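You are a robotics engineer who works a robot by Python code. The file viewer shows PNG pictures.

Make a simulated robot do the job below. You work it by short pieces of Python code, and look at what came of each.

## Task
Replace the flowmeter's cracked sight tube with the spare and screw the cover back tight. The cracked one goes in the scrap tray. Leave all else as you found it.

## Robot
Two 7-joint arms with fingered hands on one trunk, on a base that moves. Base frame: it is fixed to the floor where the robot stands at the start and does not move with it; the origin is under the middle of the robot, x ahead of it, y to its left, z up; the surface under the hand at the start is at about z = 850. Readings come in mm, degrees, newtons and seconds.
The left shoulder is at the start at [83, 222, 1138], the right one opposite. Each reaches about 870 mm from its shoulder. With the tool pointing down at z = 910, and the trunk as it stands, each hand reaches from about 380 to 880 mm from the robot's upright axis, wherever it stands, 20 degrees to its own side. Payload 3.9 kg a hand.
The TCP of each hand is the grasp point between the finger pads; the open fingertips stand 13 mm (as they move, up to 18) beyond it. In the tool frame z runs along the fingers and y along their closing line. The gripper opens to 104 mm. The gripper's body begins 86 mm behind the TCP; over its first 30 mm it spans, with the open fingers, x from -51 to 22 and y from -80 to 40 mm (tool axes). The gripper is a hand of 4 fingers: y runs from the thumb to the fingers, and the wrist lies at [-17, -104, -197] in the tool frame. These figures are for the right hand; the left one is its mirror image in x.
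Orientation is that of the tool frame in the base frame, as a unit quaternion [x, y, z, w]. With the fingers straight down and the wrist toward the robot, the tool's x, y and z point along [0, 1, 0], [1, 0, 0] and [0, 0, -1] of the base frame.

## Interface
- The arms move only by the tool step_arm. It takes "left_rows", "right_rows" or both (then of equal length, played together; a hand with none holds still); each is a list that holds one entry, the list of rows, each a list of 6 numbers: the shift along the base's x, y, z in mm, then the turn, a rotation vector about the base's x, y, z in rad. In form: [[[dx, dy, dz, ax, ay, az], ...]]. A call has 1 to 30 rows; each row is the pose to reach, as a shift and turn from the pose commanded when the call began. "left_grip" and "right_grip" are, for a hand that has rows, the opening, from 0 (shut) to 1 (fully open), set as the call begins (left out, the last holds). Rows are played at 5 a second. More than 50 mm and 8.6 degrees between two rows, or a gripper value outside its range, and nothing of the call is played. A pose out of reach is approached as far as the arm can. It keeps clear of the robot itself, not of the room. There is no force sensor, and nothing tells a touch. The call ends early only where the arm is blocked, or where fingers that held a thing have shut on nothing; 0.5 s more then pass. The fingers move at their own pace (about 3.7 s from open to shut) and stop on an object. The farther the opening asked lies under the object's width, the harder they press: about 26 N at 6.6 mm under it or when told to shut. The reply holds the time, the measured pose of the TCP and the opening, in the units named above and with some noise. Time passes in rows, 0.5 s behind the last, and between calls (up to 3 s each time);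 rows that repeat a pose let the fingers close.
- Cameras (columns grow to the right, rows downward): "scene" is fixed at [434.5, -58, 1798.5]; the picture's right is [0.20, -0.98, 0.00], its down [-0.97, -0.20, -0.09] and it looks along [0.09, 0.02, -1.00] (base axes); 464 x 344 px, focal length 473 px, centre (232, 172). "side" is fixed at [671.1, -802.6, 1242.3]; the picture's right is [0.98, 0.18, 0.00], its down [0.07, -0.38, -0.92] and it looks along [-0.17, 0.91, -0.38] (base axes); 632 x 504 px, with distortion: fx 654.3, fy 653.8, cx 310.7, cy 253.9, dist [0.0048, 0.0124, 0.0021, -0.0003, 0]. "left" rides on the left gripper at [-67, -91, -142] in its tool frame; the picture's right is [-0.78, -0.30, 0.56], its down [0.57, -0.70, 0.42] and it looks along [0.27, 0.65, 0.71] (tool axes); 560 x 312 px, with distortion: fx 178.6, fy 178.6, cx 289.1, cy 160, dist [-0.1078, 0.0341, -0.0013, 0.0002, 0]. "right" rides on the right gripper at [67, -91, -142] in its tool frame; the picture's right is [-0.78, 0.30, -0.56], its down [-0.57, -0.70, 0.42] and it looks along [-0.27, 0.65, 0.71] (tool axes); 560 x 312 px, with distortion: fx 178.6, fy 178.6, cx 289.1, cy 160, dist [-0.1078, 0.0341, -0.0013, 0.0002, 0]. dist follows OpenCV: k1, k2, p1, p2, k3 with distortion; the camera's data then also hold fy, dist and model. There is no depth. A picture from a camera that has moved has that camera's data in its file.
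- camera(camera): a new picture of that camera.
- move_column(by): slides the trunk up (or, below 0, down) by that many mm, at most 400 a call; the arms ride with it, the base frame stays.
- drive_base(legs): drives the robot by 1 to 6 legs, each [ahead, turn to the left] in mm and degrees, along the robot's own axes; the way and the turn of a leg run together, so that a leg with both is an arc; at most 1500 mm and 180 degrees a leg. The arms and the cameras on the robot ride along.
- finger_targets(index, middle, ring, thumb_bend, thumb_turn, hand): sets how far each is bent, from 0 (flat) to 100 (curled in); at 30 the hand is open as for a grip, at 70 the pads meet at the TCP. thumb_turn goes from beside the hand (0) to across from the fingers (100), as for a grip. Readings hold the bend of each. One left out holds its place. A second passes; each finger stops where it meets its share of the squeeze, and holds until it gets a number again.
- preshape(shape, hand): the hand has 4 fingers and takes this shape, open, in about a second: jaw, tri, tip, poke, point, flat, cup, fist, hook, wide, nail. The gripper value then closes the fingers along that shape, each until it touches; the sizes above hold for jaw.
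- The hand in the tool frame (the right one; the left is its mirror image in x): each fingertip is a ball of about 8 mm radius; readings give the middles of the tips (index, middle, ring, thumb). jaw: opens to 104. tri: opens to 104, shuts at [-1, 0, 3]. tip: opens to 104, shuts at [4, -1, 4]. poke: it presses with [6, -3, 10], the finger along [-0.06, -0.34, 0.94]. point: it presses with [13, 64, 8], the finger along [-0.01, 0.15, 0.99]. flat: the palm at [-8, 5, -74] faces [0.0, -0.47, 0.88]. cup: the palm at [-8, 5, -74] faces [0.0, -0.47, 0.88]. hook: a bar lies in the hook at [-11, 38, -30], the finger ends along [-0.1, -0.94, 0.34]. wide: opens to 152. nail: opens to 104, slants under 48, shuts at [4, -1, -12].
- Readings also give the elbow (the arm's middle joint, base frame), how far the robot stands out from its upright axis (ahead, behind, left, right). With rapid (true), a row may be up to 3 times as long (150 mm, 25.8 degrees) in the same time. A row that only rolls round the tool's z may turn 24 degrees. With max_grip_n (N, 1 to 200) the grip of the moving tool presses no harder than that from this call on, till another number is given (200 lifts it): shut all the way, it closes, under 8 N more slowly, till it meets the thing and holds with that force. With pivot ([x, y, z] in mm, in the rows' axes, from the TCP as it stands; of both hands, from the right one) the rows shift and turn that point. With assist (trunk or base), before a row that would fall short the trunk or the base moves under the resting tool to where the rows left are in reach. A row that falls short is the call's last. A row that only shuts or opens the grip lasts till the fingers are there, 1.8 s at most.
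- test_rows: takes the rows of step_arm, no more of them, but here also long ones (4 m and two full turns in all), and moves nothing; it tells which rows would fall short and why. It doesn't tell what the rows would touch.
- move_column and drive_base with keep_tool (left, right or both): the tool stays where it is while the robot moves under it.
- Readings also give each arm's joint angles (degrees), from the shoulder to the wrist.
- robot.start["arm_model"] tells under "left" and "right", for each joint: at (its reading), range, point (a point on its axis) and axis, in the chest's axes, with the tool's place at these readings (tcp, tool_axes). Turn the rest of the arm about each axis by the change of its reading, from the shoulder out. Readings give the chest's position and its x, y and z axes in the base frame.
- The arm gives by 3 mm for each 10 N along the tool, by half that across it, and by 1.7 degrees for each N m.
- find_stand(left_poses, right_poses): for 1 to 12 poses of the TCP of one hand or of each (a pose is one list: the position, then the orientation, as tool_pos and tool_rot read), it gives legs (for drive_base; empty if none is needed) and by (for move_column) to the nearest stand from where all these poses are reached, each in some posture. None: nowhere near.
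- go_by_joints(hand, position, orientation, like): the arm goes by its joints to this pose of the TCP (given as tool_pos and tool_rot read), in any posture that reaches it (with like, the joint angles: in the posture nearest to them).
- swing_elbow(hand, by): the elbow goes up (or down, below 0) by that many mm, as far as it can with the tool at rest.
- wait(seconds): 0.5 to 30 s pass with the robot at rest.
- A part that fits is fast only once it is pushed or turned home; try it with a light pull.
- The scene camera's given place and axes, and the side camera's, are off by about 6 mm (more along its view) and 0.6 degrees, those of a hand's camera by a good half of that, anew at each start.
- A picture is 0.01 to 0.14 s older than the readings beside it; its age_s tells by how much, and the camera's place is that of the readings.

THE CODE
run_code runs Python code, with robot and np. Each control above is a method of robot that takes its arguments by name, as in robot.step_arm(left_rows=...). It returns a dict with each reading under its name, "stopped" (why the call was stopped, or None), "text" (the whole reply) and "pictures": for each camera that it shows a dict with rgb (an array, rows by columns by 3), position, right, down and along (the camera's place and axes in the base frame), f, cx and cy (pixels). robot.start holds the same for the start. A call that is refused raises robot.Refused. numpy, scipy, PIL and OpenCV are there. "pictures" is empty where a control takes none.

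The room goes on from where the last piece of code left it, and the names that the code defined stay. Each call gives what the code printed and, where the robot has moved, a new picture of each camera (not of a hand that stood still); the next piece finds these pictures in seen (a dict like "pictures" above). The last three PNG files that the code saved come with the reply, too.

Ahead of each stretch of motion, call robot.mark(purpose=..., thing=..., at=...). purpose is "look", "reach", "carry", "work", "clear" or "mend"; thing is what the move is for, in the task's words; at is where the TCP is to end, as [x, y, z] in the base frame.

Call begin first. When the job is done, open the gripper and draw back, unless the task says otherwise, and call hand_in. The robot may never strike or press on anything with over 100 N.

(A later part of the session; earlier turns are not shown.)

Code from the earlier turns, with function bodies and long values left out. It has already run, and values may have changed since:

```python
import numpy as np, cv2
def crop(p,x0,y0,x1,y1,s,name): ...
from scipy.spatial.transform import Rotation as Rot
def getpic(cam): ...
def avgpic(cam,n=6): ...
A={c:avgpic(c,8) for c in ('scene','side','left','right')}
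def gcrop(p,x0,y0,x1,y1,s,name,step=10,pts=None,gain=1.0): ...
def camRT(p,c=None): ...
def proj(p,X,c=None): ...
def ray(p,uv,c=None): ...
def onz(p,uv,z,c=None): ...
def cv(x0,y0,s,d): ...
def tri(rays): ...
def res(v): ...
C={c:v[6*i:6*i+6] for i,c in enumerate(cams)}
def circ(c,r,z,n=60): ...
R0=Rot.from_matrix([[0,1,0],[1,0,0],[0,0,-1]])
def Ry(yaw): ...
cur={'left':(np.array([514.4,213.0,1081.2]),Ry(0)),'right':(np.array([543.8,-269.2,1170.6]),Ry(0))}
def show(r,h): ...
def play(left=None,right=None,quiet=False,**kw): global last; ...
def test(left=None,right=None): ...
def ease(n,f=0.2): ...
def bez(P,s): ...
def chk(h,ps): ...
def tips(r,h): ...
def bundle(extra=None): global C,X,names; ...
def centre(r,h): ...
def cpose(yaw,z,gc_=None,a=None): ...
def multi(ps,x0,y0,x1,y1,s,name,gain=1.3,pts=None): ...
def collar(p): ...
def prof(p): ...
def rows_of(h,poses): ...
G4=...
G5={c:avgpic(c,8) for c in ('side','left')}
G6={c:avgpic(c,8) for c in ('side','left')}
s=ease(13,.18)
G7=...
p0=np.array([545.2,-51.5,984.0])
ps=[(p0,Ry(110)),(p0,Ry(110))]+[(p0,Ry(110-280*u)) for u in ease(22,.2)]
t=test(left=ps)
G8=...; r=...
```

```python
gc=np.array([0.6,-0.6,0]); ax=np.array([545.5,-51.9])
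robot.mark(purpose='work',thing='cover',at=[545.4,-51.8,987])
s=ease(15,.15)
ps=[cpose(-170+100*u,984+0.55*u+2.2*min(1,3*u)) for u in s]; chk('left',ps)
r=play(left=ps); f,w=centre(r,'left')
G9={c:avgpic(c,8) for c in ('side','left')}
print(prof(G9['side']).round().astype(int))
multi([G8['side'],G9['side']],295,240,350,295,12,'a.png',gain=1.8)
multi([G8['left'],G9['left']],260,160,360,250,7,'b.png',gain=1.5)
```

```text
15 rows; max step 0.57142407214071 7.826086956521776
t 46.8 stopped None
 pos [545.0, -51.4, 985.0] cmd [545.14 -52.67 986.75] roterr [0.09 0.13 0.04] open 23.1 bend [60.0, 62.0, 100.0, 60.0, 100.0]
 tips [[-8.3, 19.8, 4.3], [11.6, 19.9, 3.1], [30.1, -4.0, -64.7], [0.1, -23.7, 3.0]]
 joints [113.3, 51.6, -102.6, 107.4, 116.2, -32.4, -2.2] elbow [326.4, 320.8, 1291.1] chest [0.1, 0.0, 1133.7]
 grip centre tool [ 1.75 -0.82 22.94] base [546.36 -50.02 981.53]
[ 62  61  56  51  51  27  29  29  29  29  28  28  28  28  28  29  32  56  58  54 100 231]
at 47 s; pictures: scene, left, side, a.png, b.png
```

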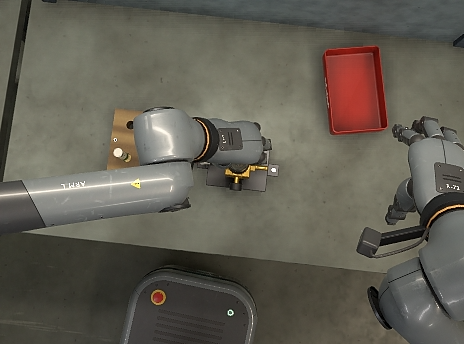

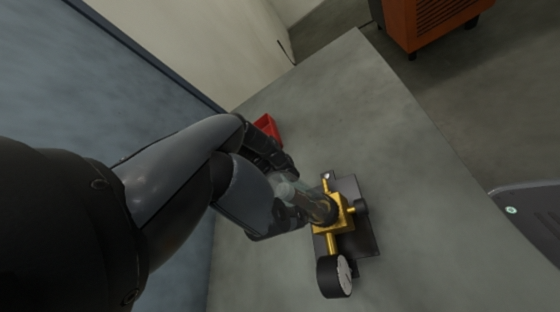

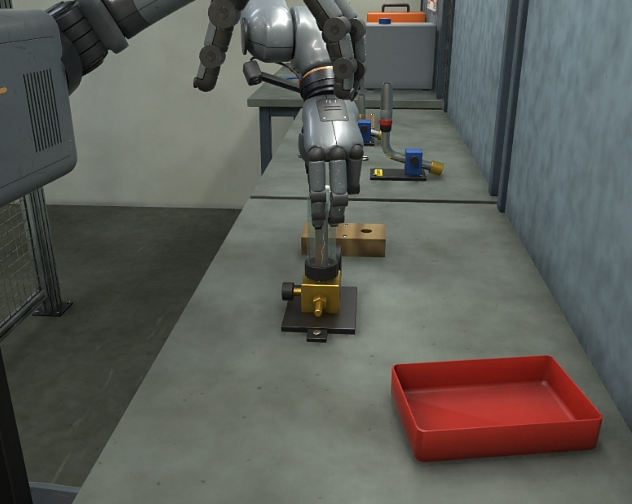

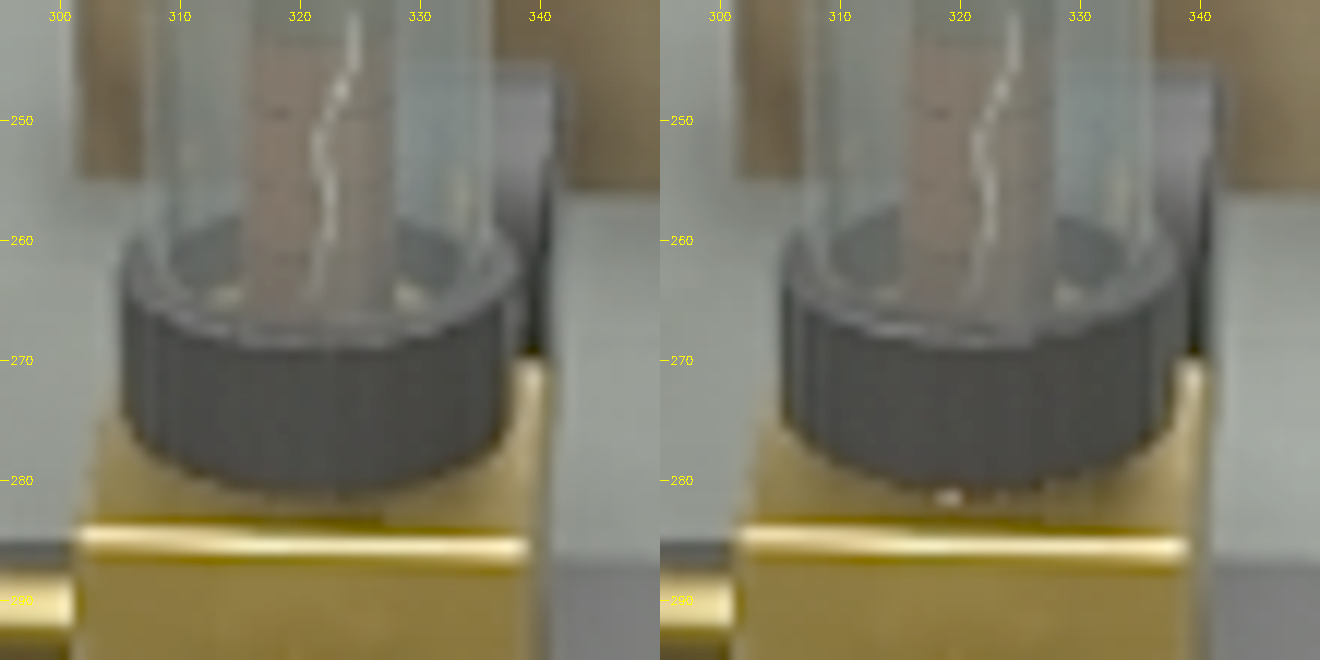

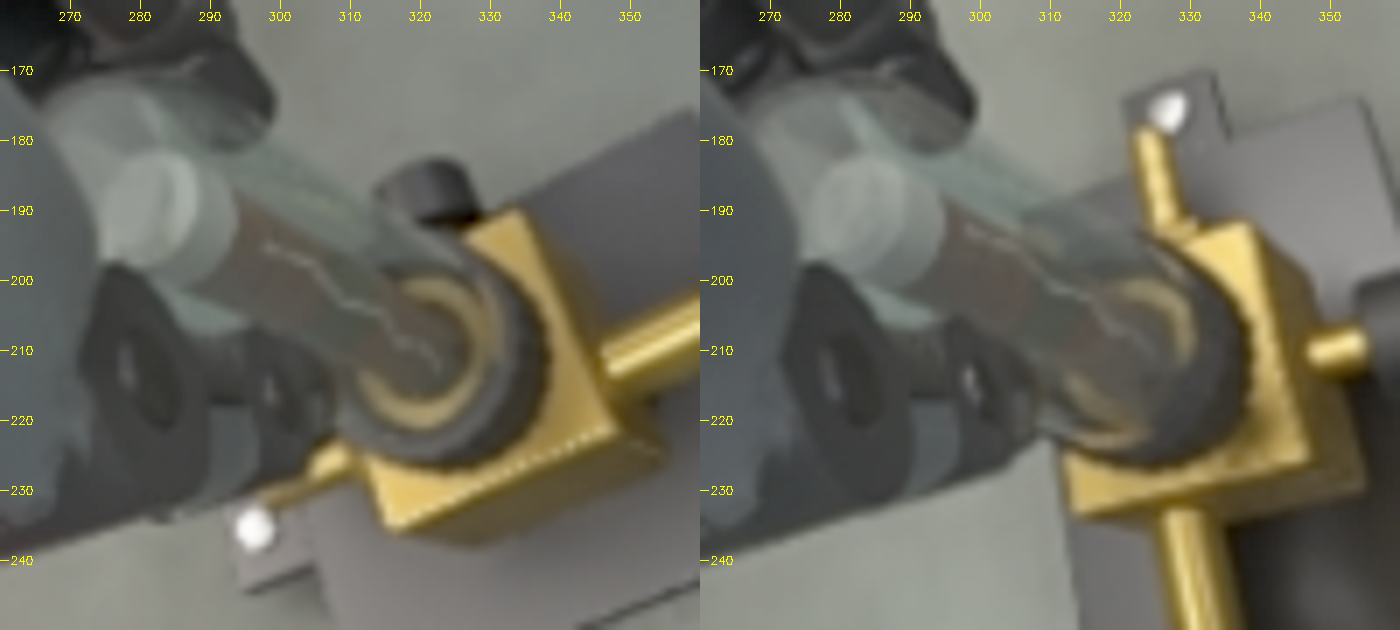

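```python
s=ease(15,.15)
ps=[cpose(-70+105*u,986.75+0.8*u) for u in s]; chk('left',ps)
r=play(left=ps); f,w=centre(r,'left')
G10={c:avgpic(c,8) for c in ('side','left')}
print(prof(G10['side']).round().astype(int))
multi([G9['side'],G10['side']],295,240,350,295,12,'a.png',gain=1.8)
multi([G9['left'],G10['left']],260,160,360,250,7,'b.png',gain=1.5)
```

```text
15 rows; max step 0.13676433660188606 8.217391304347833
t 50.0 stopped None
 pos [544.7, -52.3, 984.6] cmd [546.34 -52.05 987.55] roterr [-0.05 -0.1   0.23] open 22.4 bend [60.0, 61.0, 100.0, 60.0, 100.0]
 tips [[-8.3, 19.8, 4.3], [11.4, 19.3, 3.7], [30.1, -4.0, -64.7], [1.2, -24.3, 2.9]]
 joints [135.5, 24.8, -117.5, 104.6, 100.3, -67.7, 128.9] elbow [297.0, 167.3, 1363.0] chest [1.5, 0.6, 1133.2]
 grip centre tool [ 1.02 -1.27 23.04] base [543.08 -52.2  980.96]
[ 64  62  50  85  30  30  31  30  30  31  31  31  30  30  30  37 107  82  66  62 107 236]
at 50 s; pictures: scene, left, side, a.png, b.png
```

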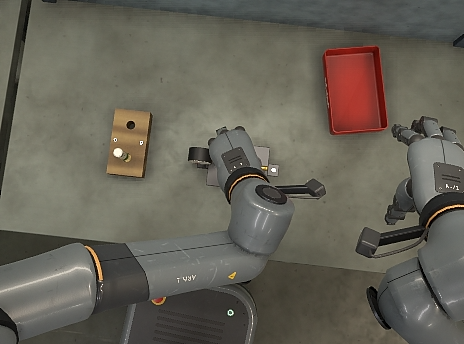

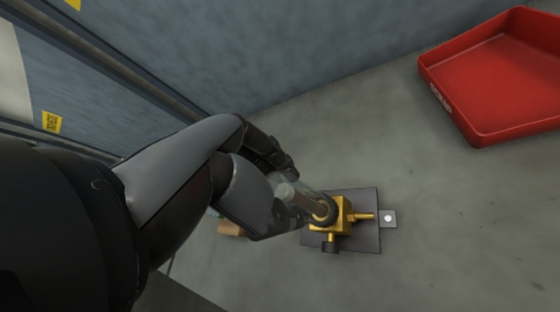

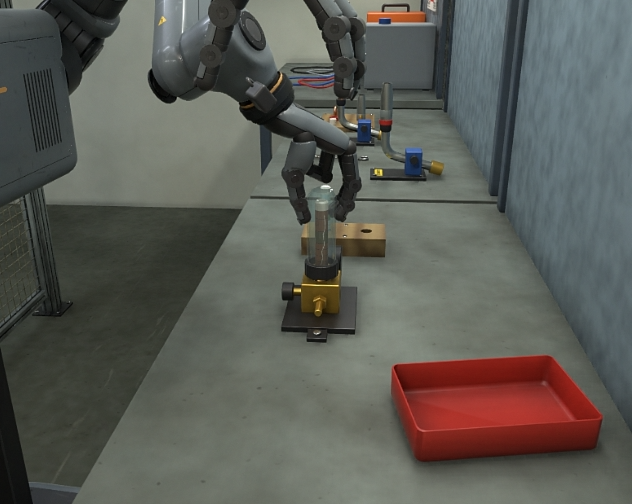

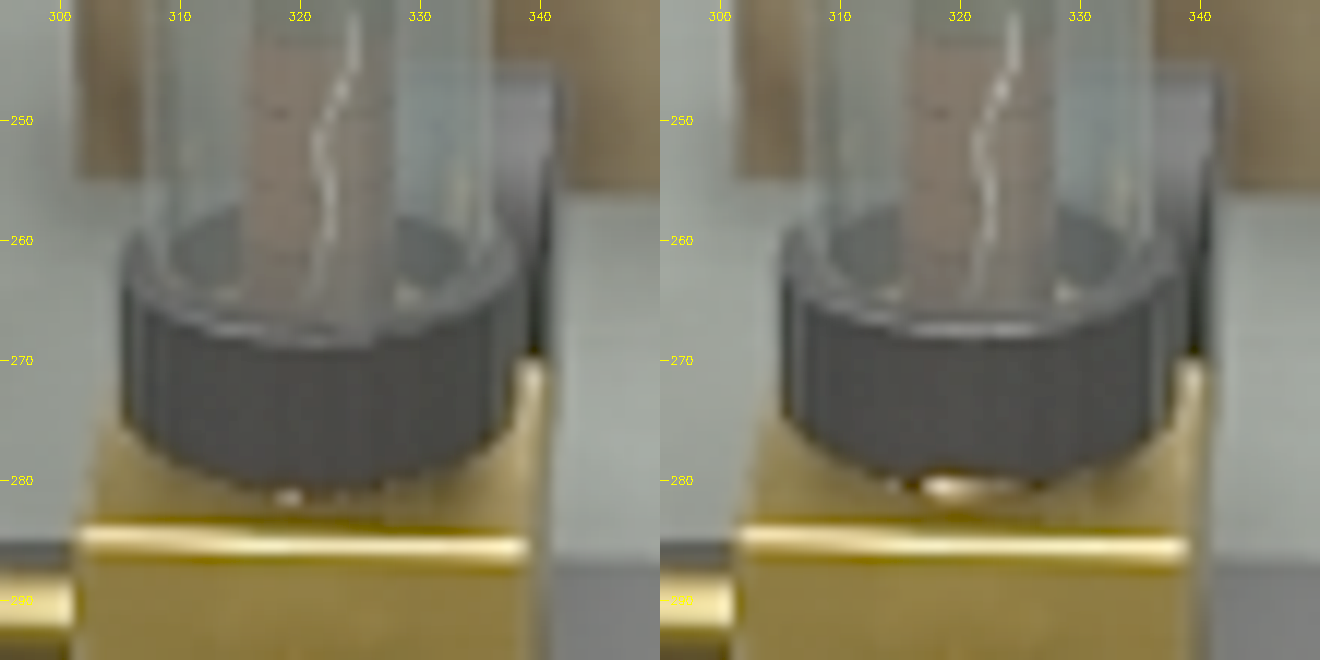

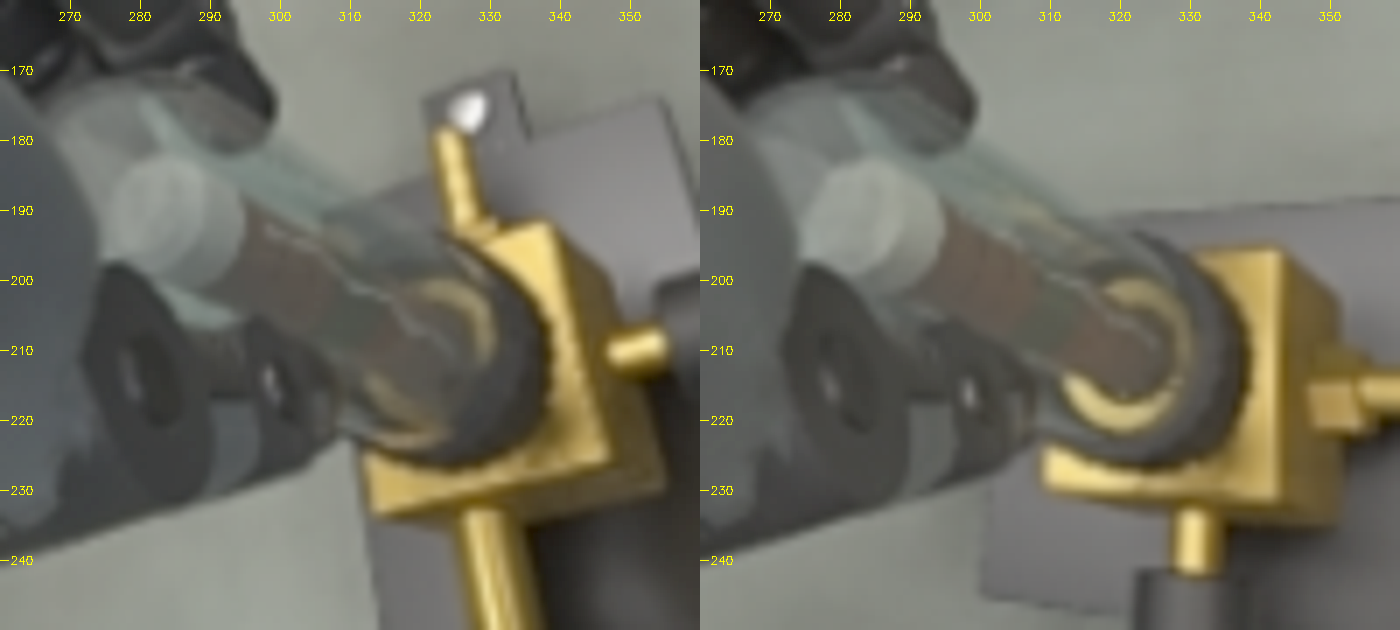

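```python
gc=np.array([0.4,-0.4,0]); ax=np.array([545.3,-51.9])
s=ease(11,.18)
ps=[cpose(35+75*u,987.55+0.3*u) for u in s]; chk('left',ps); t=test(left=ps)
if 'every row' in t['text']:
    r=play(left=ps); f,w=centre(r,'left')
    G11={c:avgpic(c,8) for c in ('side','left')}
    print(prof(G11['side']).round().astype(int))
    multi([G10['side'],G11['side']],295,240,350,295,12,'a.png',gain=1.8)
    multi([G10['left'],G11['left']],260,160,360,250,7,'b.png',gain=1.5)
```

```text
11 rows; max step 0.4804616365660527 8.314669652855558
every row is in reach
left fingertips at the last pose, as now bent (base frame): [[547.0, -29.0, 984.0], [529.0, -37.0, 984.0], [519.0, -65.0, 1053.0], [553.0, -74.0, 985.0]]
t 52.6 stopped None
 pos [545.0, -52.3, 985.9] cmd [545.54 -51.39 987.85] roterr [ 0.15 -0.21  0.15] open 22.7 bend [60.0, 62.0, 100.0, 60.0, 100.0]
 tips [[-8.3, 19.8, 4.3], [11.4, 19.3, 3.7], [30.1, -4.0, -64.7], [-0.8, -23.8, 3.3]]
 joints [122.4, 5.2, -112.6, 58.0, 134.3, -106.5, 170.1] elbow [329.5, 89.7, 1272.3] chest [1.0, 0.2, 1133.1]
 grip centre tool [ 1.03 -1.04 22.83] base [544.41 -53.62 982.13]
[ 62  61  54  46  26  27  27  28  28  28  27  27  27  28  28  30  21  45  62  57 100 230]
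at 53 s; pictures: scene, left, side, a.png, b.png
```

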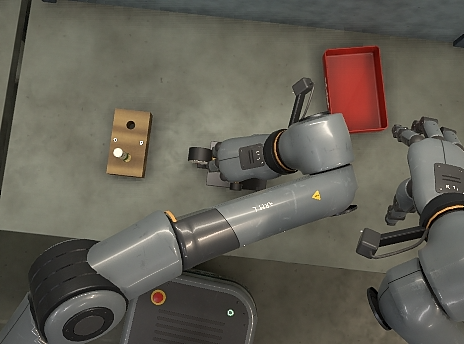

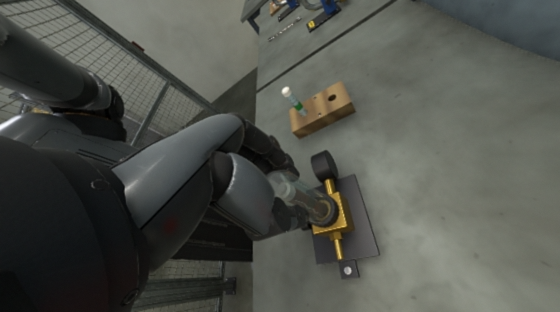

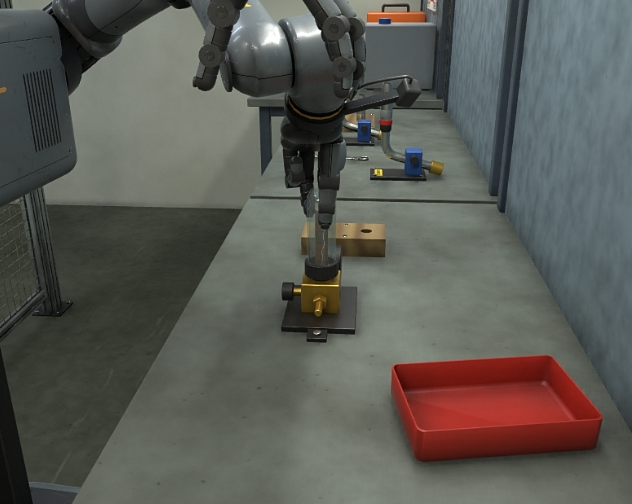

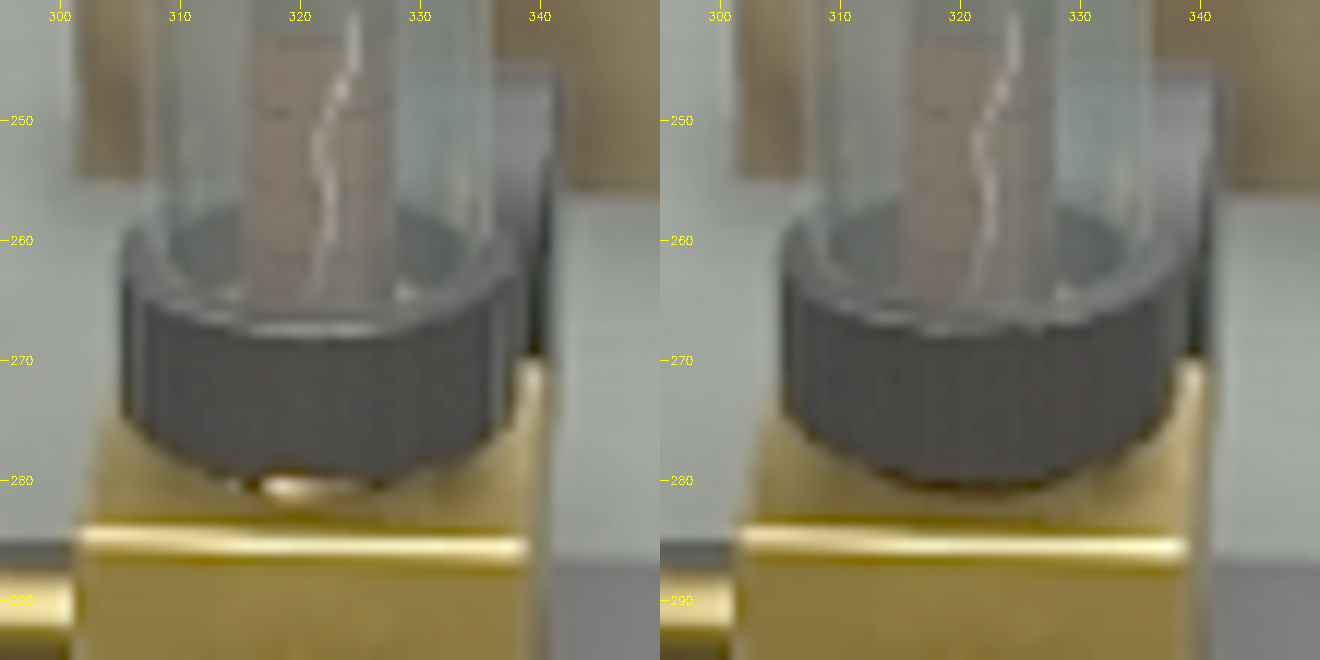

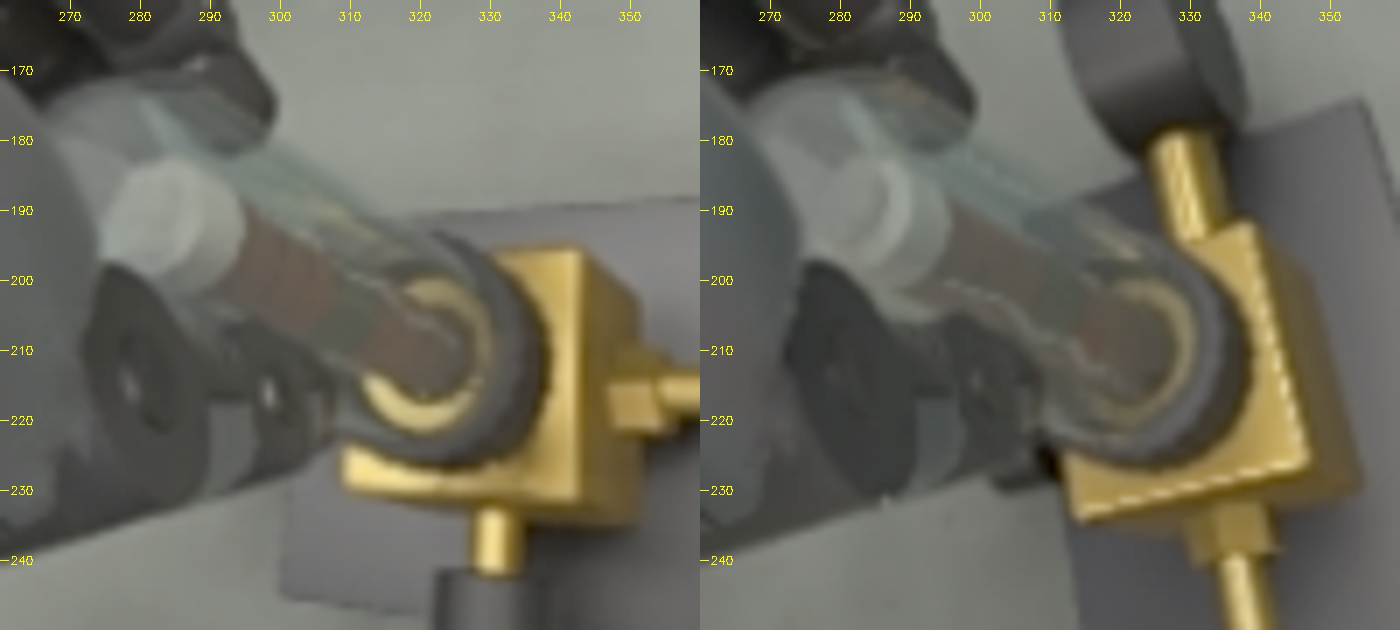

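```python
robot.mark(purpose='reach',thing='cover',at=[545.3,-51.5,985.5])
p0=np.array([545.3,-51.5,985.5])
ps=[(p0,Ry(110)),(p0,Ry(110))]+[(p0,Ry(110-280*u)) for u in ease(22,.2)]
t=test(left=ps)
if 'every row' in t['text']:
    r=play(left=ps,left_grip=0.54)
    if not r['stopped']:
        r=play(left=[cur['left']],left_grip=0.0); f,w=centre(r,'left')
        G12={c:avgpic(c,8) for c in ('side','left')}
        print(prof(G12['side']).round().astype(int))
        if 21<f[2]<25:
            robot.mark(purpose='work',thing='cover',at=[545.4,-51.8,988.5])
            ps=[cpose(-170+110*u,985.5+0.6*u+2.4*min(1,3*u)) for u in ease(16,.15)]
            r=play(left=ps); f,w=centre(r,'left')
            G13={c:avgpic(c,8) for c in ('side','left')}
            print(prof(G13['side']).round().astype(int))
            multi([G12['side'],G13['side']],295,240,350,295,12,'a.png',gain=1.8)
            multi([G12['left'],G13['left']],260,160,360,250,7,'b.png',gain=1.5)
```

```text
every row is in reach
left fingertips at the last pose, as now bent (base frame): [[524.0, -46.0, 982.0], [528.0, -66.0, 982.0], [554.0, -80.0, 1051.0], [569.0, -46.0, 983.0]]
t 57.9 stopped None
 pos [545.0, -51.8, 984.0] cmd [545.3 -51.5 985.5] roterr [-0.25  0.06  0.23] open 56.2 bend [48.0, 48.0, 95.0, 48.0, 100.0]
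 tips [[-9.8, 35.2, 4.6], [11.1, 36.4, 4.4], [30.4, -6.4, -54.1], [0.0, -37.1, 3.1]]
 joints [97.3, 15.9, -72.7, 47.8, 129.6, -110.0, -110.8] elbow [374.9, 168.8, 1188.7] chest [1.0, 0.2, 1133.3]
t 59.8 stopped None
 pos [545.4, -52.0, 983.7] cmd [545.3 -51.5 985.5] roterr [-0.18  0.15  0.39] open 25.2 bend [60.0, 61.0, 99.0, 60.0, 100.0]
 tips [[-8.3, 21.1, 4.5], [11.6, 19.9, 3.9], [30.4, -6.6, -60.4], [-0.1, -22.0, 2.9]]
 joints [97.3, 15.8, -72.8, 47.8, 129.6, -110.0, -110.8] elbow [374.9, 168.8, 1188.7] chest [1.2, 0.1, 1133.3]
 grip centre tool [ 0.44  0.43 22.44] base [545.04 -52.52 979.94]
[ 63  61  56  68  26  28  28  28  28  28  28  29  28  28  29  31  21  47  67  61 104 234]
t 63.5 stopped None
 pos [545.5, -51.9, 985.2] cmd [545.15 -52.45 988.5 ] roterr [0.19 0.17 0.02] open 23.6 bend [60.0, 61.0, 100.0, 60.0, 100.0]
 tips [[-8.3, 21.1, 4.5], [10.9, 19.2, 4.1], [30.2, -5.5, -63.4], [-0.1, -23.6, 2.8]]
 joints [121.1, 50.4, -111.9, 111.7, 107.3, -25.5, 17.8] elbow [313.2, 308.6, 1320.2] chest [0.8, -0.1, 1133.4]
 grip centre tool [-0.76 -0.62 22.99] base [544.53 -51.73 981.4 ]
[ 61  50  66  30  28  29  29  29  29  29  29  30  30  30  31  27  24  49  68  63 104 233]
at 63 s; pictures: scene, left, side, a.png, b.png
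```

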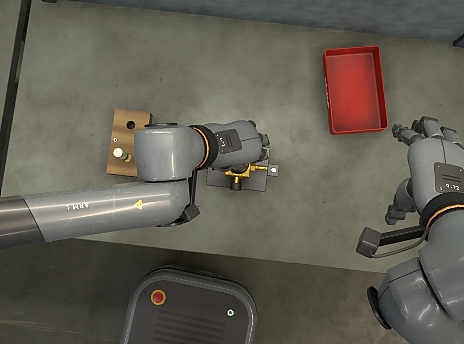

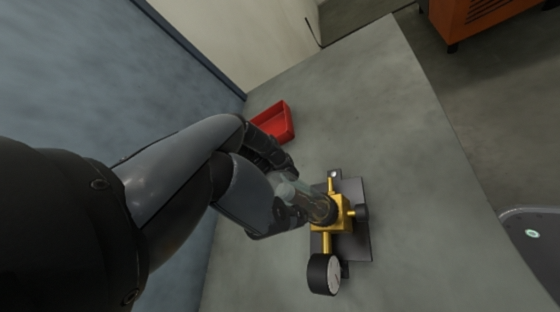

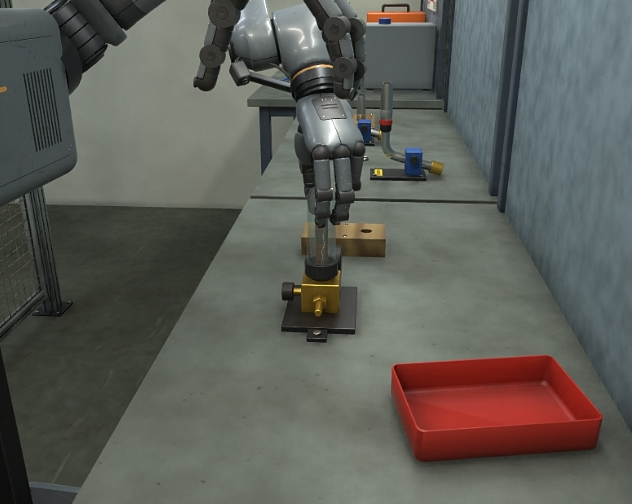

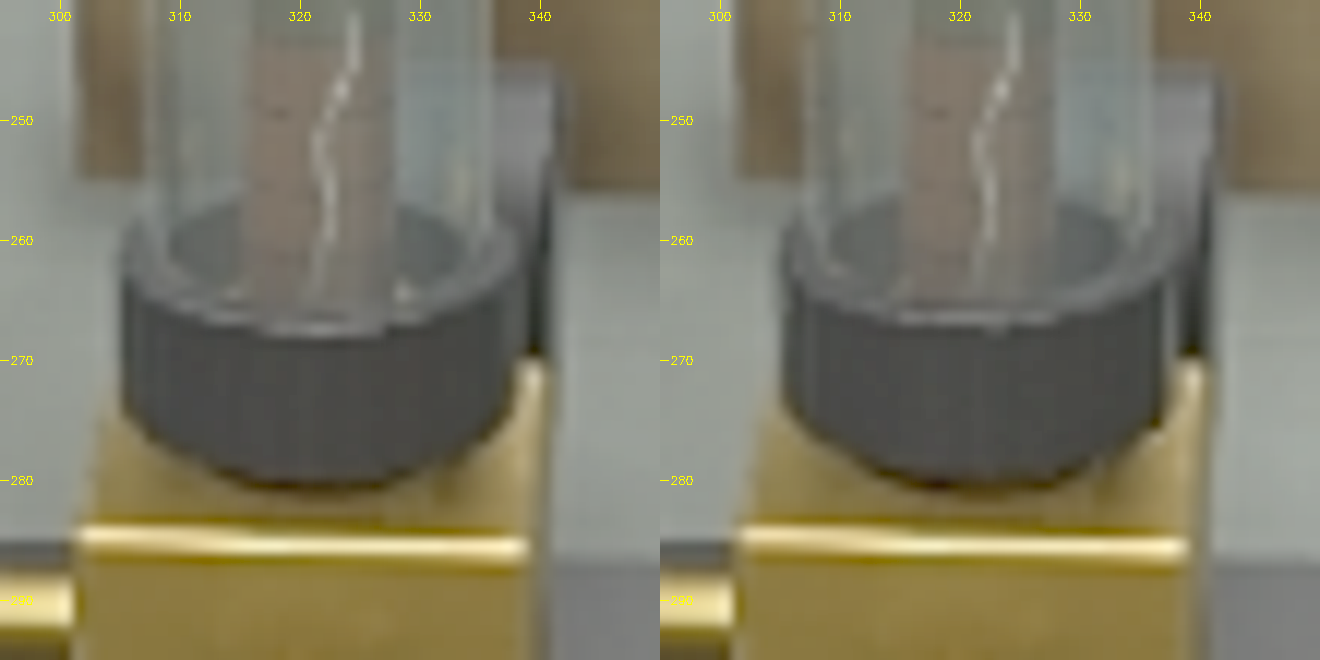

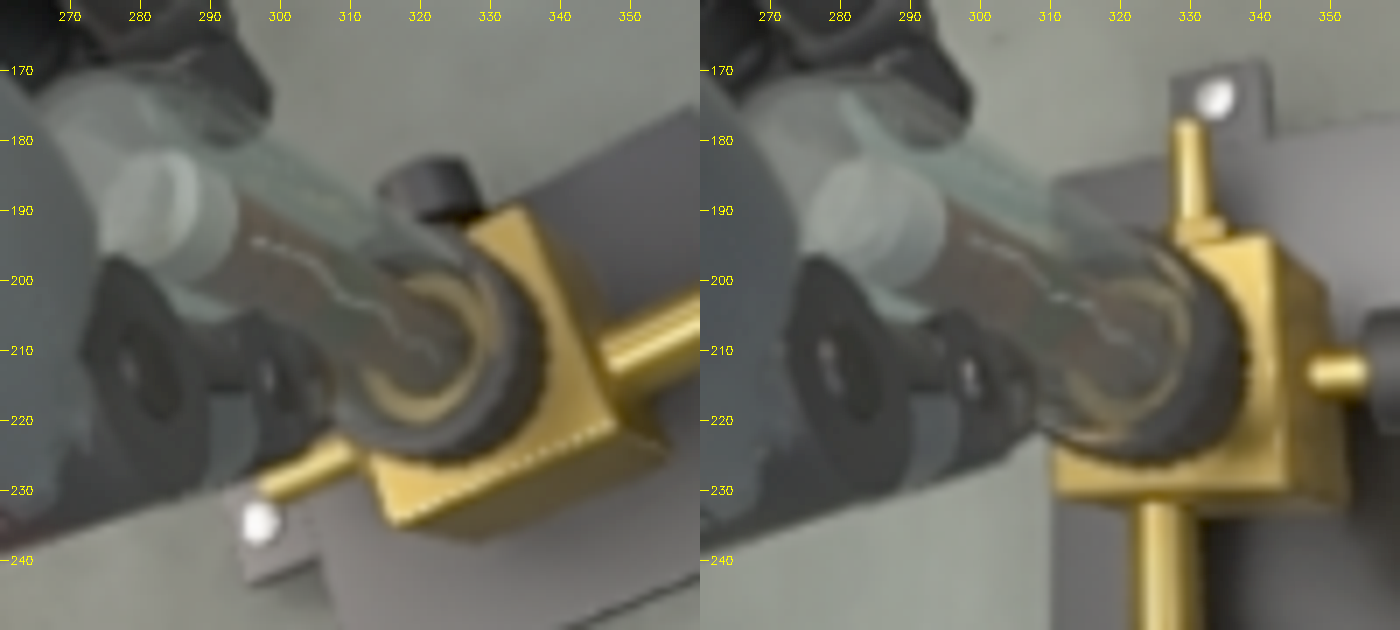

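```python
ps=[cpose(-60+168*u,988.5+1.2*u) for u in ease(23,.13)]; chk('left',ps); t=test(left=ps)
if 'every row' in t['text']:
    r=play(left=ps); f,w=centre(r,'left')
    G14={c:avgpic(c,8) for c in ('side','left')}
    print(prof(G14['side']).round().astype(int))
    multi([G13['side'],G14['side']],295,240,350,295,12,'a.png',gain=1.8)
    multi([G13['left'],G14['left']],260,160,360,250,7,'b.png',gain=1.5)
```

```text
23 rows; max step 0.10225080152474045 8.395788066187544
every row is in reach
left fingertips at the last pose, as now bent (base frame): [[548.0, -29.0, 986.0], [529.0, -37.0, 986.0], [519.0, -65.0, 1054.0], [553.0, -73.0, 987.0]]
t 68.4 stopped None
 pos [546.0, -51.4, 989.3] cmd [545.56 -51.4  989.7 ] roterr [-0.08 -0.24  0.19] open 23.1 bend [60.0, 61.0, 100.0, 60.0, 100.0]
 tips [[-8.3, 21.1, 4.5], [10.9, 19.2, 4.1], [30.4, -4.8, -63.8], [-1.5, -21.6, 2.4]]
 joints [123.0, 5.5, -112.8, 58.6, 133.9, -106.2, 168.2] elbow [327.1, 91.6, 1275.3] chest [0.5, 0.3, 1132.8]
 grip centre tool [-0.65  0.43 22.04] base [546.5  -50.8  985.63]
[ 31  27  28  29  28  28  28  28  28  28  29  29  41 100 117 108 142  79  77  73 107 231]
at 68 s; pictures: scene, left, side, a.png, b.png
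```

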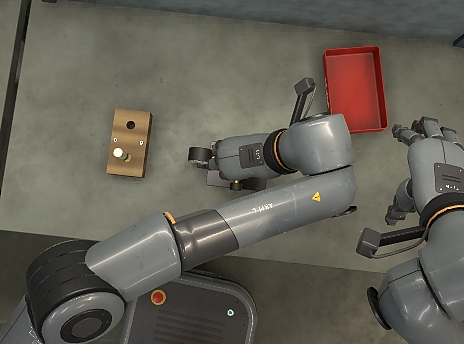

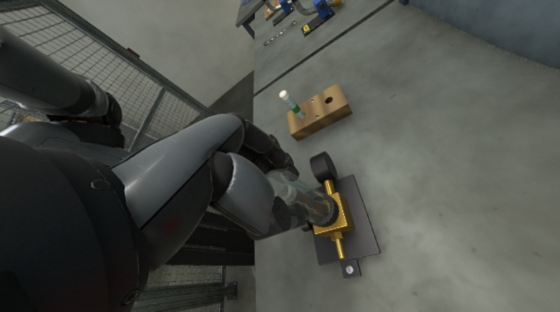

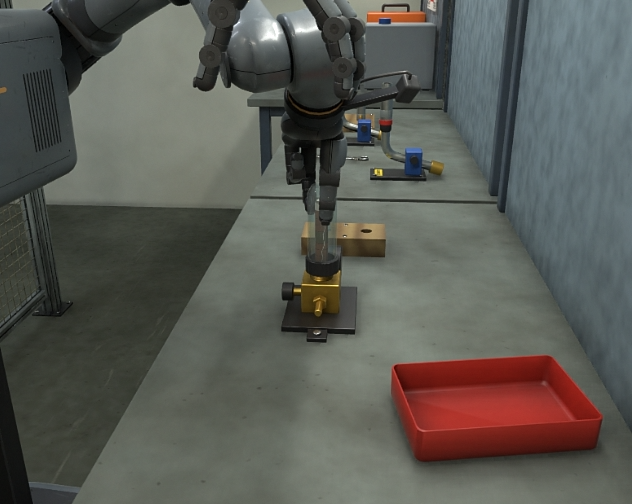

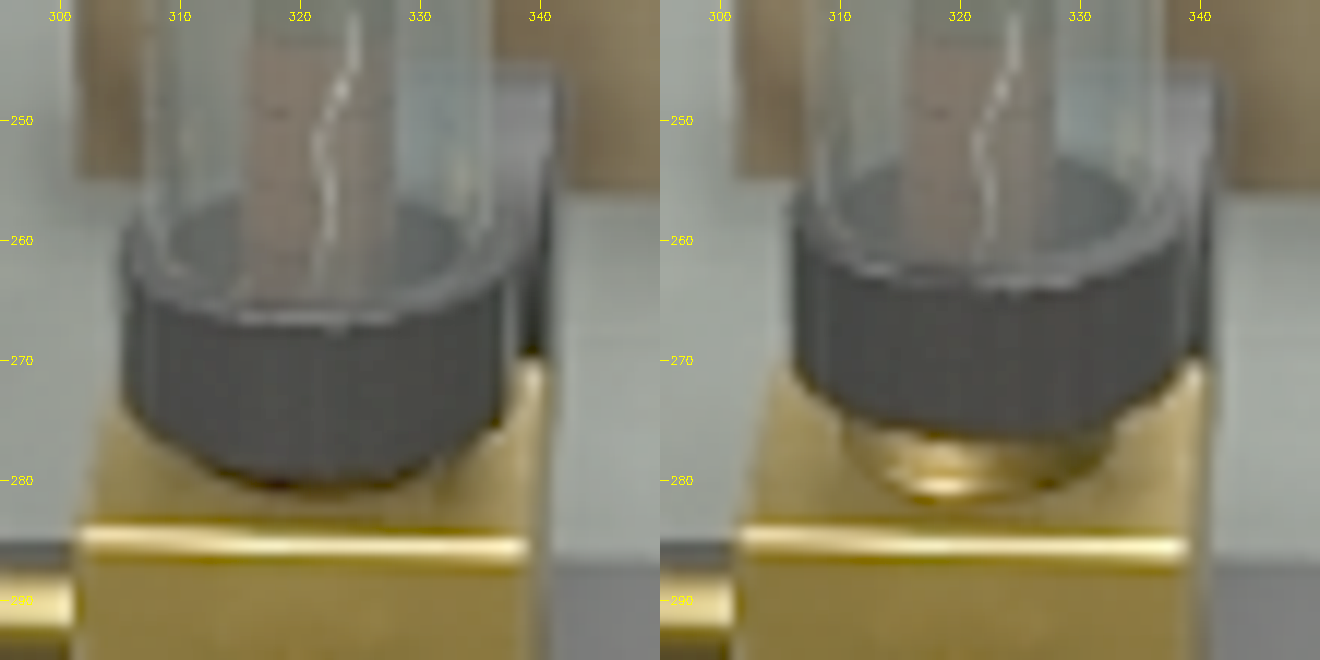

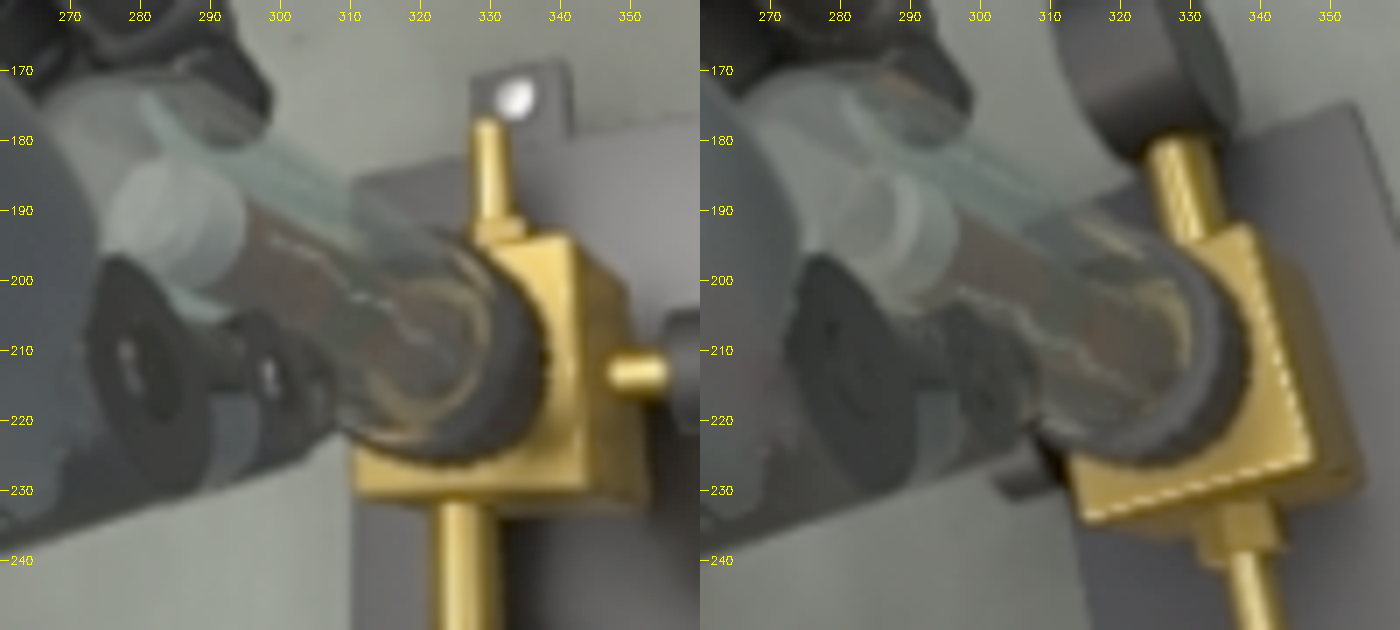

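```python
free_pose=cur['left']
# tray rim corners (edge lines' crossings)
sc=[(300+126/5,30+97/5),(300+394/5,30+77/5),(300+441/5,30+493/5),(300+168/5,30+515/5)]
sd_=[(380+856/5,340+74/5),(380+1119/5,340+392/5),(380+196/5,340+457/5),(380+60/5,340+123/5)]
TR=np.array([tri([ray(A['scene'],a,C['scene']),ray(A['side'],b,C['side'])]) for a,b in zip(sc,sd_)])
print(TR,TR.mean(0),np.linalg.norm(TR-np.roll(TR,1,0),axis=1)); dl=(TR[0]+TR[1]-TR[2]-TR[3]); print('heading',np.degrees(np.arctan2(dl[1],dl[0])))
def Rs(yaw,tilt): return Rot.from_euler('z',yaw,degrees=True)*Rot.from_euler('x',tilt,degrees=True)*R0
Rg=Rs(20,70); gt=np.array([-1,0,3.5])
pg=np.array([545.3,-51.9,966])-Rg.apply(gt); pre=pg-Rg.apply([0,0,45]); print(pg,pre)
def poly(P,s):
    P=np.array(P,float); L=np.r_[0,np.cumsum(np.linalg.norm(np.diff(P,axis=0),axis=1))]
    return np.c_[[np.interp(s,L,P[:,k]) for k in range(3)]].T, L[-1]
up=np.array([544.8,-51.5])
path=np.vstack([[cur['left'][0]],[[*up,1000]],bez([[*up,1088],[*up,1125],[540,0,1115],[500,350,1090]],np.linspace(0,1,100))])
_,Lt=poly(path,[0])
vv=np.array([3,7,12,16,18,18,18,17,17,20,26,32,37,40,40,40,40,37,32,25,17,9,3.]); k=9
vv[k:]*=(Lt-vv[:k].sum())/vv[k:].sum()
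Pl,_=poly(path,np.cumsum(vv))
yl=108-108*np.r_[0,0,ease(21,.25)]
psl=[(p,Ry(y)) for p,y in zip(Pl,yl)]; psl+=[psl[-1]]*4
s=ease(16,.25)
Pr=bez([cur['right'][0],[570,-200,1060],pre-Rg.apply([0,0,50]),pre],s)
psr=[cur['right']]*11+[(p,Rs(20*u,70*u)) for p,u in zip(Pr,s)]
chk('left',psl); chk('right',psr); print(Pl[:13]); t=test(left=psl,right=psr)
```

```text
[[ 808.16 -175.43  885.02]
 [ 837.67 -279.16  885.  ]
 [ 676.13 -326.99  884.72]
 [ 645.79 -223.09  884.45]] [ 741.94 -251.17  884.8 ] [169.23 107.85 168.48 108.24]
heading 16.425669574420027
[546.31 -54.67 968.14] [560.77 -94.41 983.53]
27 rows; max step 39.15330096178118 6.851963746223578
27 rows; max step 21.852591738085394 6.066560450246695
[[ 545.34  -51.43  992.69]
 [ 544.82  -51.5   999.67]
 [ 544.8   -51.5  1011.67]
 [ 544.8   -51.5  1027.67]
 [ 544.8   -51.5  1045.67]
 [ 544.8   -51.5  1063.67]
 [ 544.8   -51.5  1081.67]
 [ 544.58  -49.27 1098.31]
 [ 543.22  -36.03 1108.06]
 [ 541.19  -16.91 1111.46]
 [ 538.45    8.37 1112.34]
 [ 535.04   39.5  1111.59]
 [ 531.05   75.45 1109.74]]
every row is in reach
left fingertips at the last pose, as now bent (base frame): [[521.0, 341.0, 1086.0], [519.0, 361.0, 1086.0], [496.0, 380.0, 1154.0], [478.0, 349.0, 1087.0]]
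right fingertips at the last pose, as now bent (base frame): [[614.0, -67.0, 994.0], [617.0, -73.0, 972.0], [621.0, -85.0, 951.0], [504.0, -114.0, 983.0]]
at 68 s; pictures: scene, side
```

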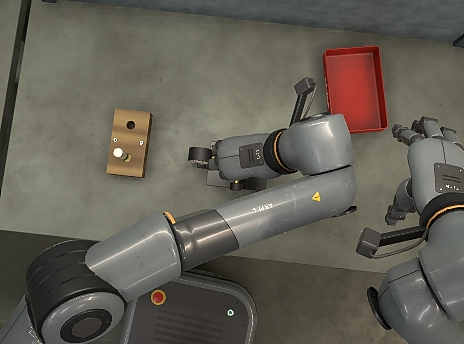

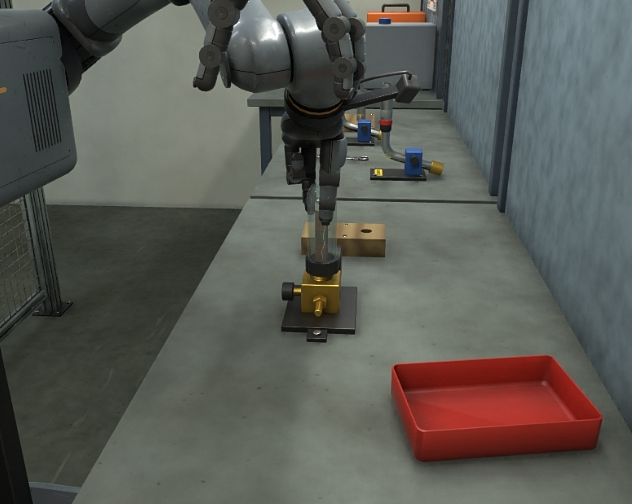

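```python
robot.mark(purpose='carry',thing='cover',at=[500,350,1090])
r=play(left=psl[:23]); f,w=centre(r,'left')
H={c:avgpic(c,8) for c in ('side','left','scene','right')}; rH=r
gcrop(H['side'],285,80,375,300,6,'a.png',gain=1.4)
gcrop(H['scene'],205,135,275,195,14,'b.png',gain=1.0)
multi([G14['left'],H['left']],260,160,360,250,7,'c.png',gain=1.5)
```

```text
t 73.5 stopped None
 pos [500.8, 350.0, 1090.3] cmd [ 500.  350. 1090.] roterr [0.16 0.   0.32] open 23.1 bend [60.0, 61.0, 100.0, 60.0, 100.0]
 tips [[-8.3, 21.1, 4.5], [11.1, 20.4, 4.4], [30.4, -4.8, -63.8], [-0.2, -21.9, 2.5]]
 joints [132.5, 117.8, -118.1, 132.2, 84.9, -65.9, 40.8] elbow [73.6, 497.9, 1224.4] chest [0.2, 0.5, 1133.3]
 grip centre tool [ 0.67  0.53 22.44] base [ 501.32  350.68 1086.5 ]
at 73 s; pictures: scene, left, side, a.png, b.png, c.png
```

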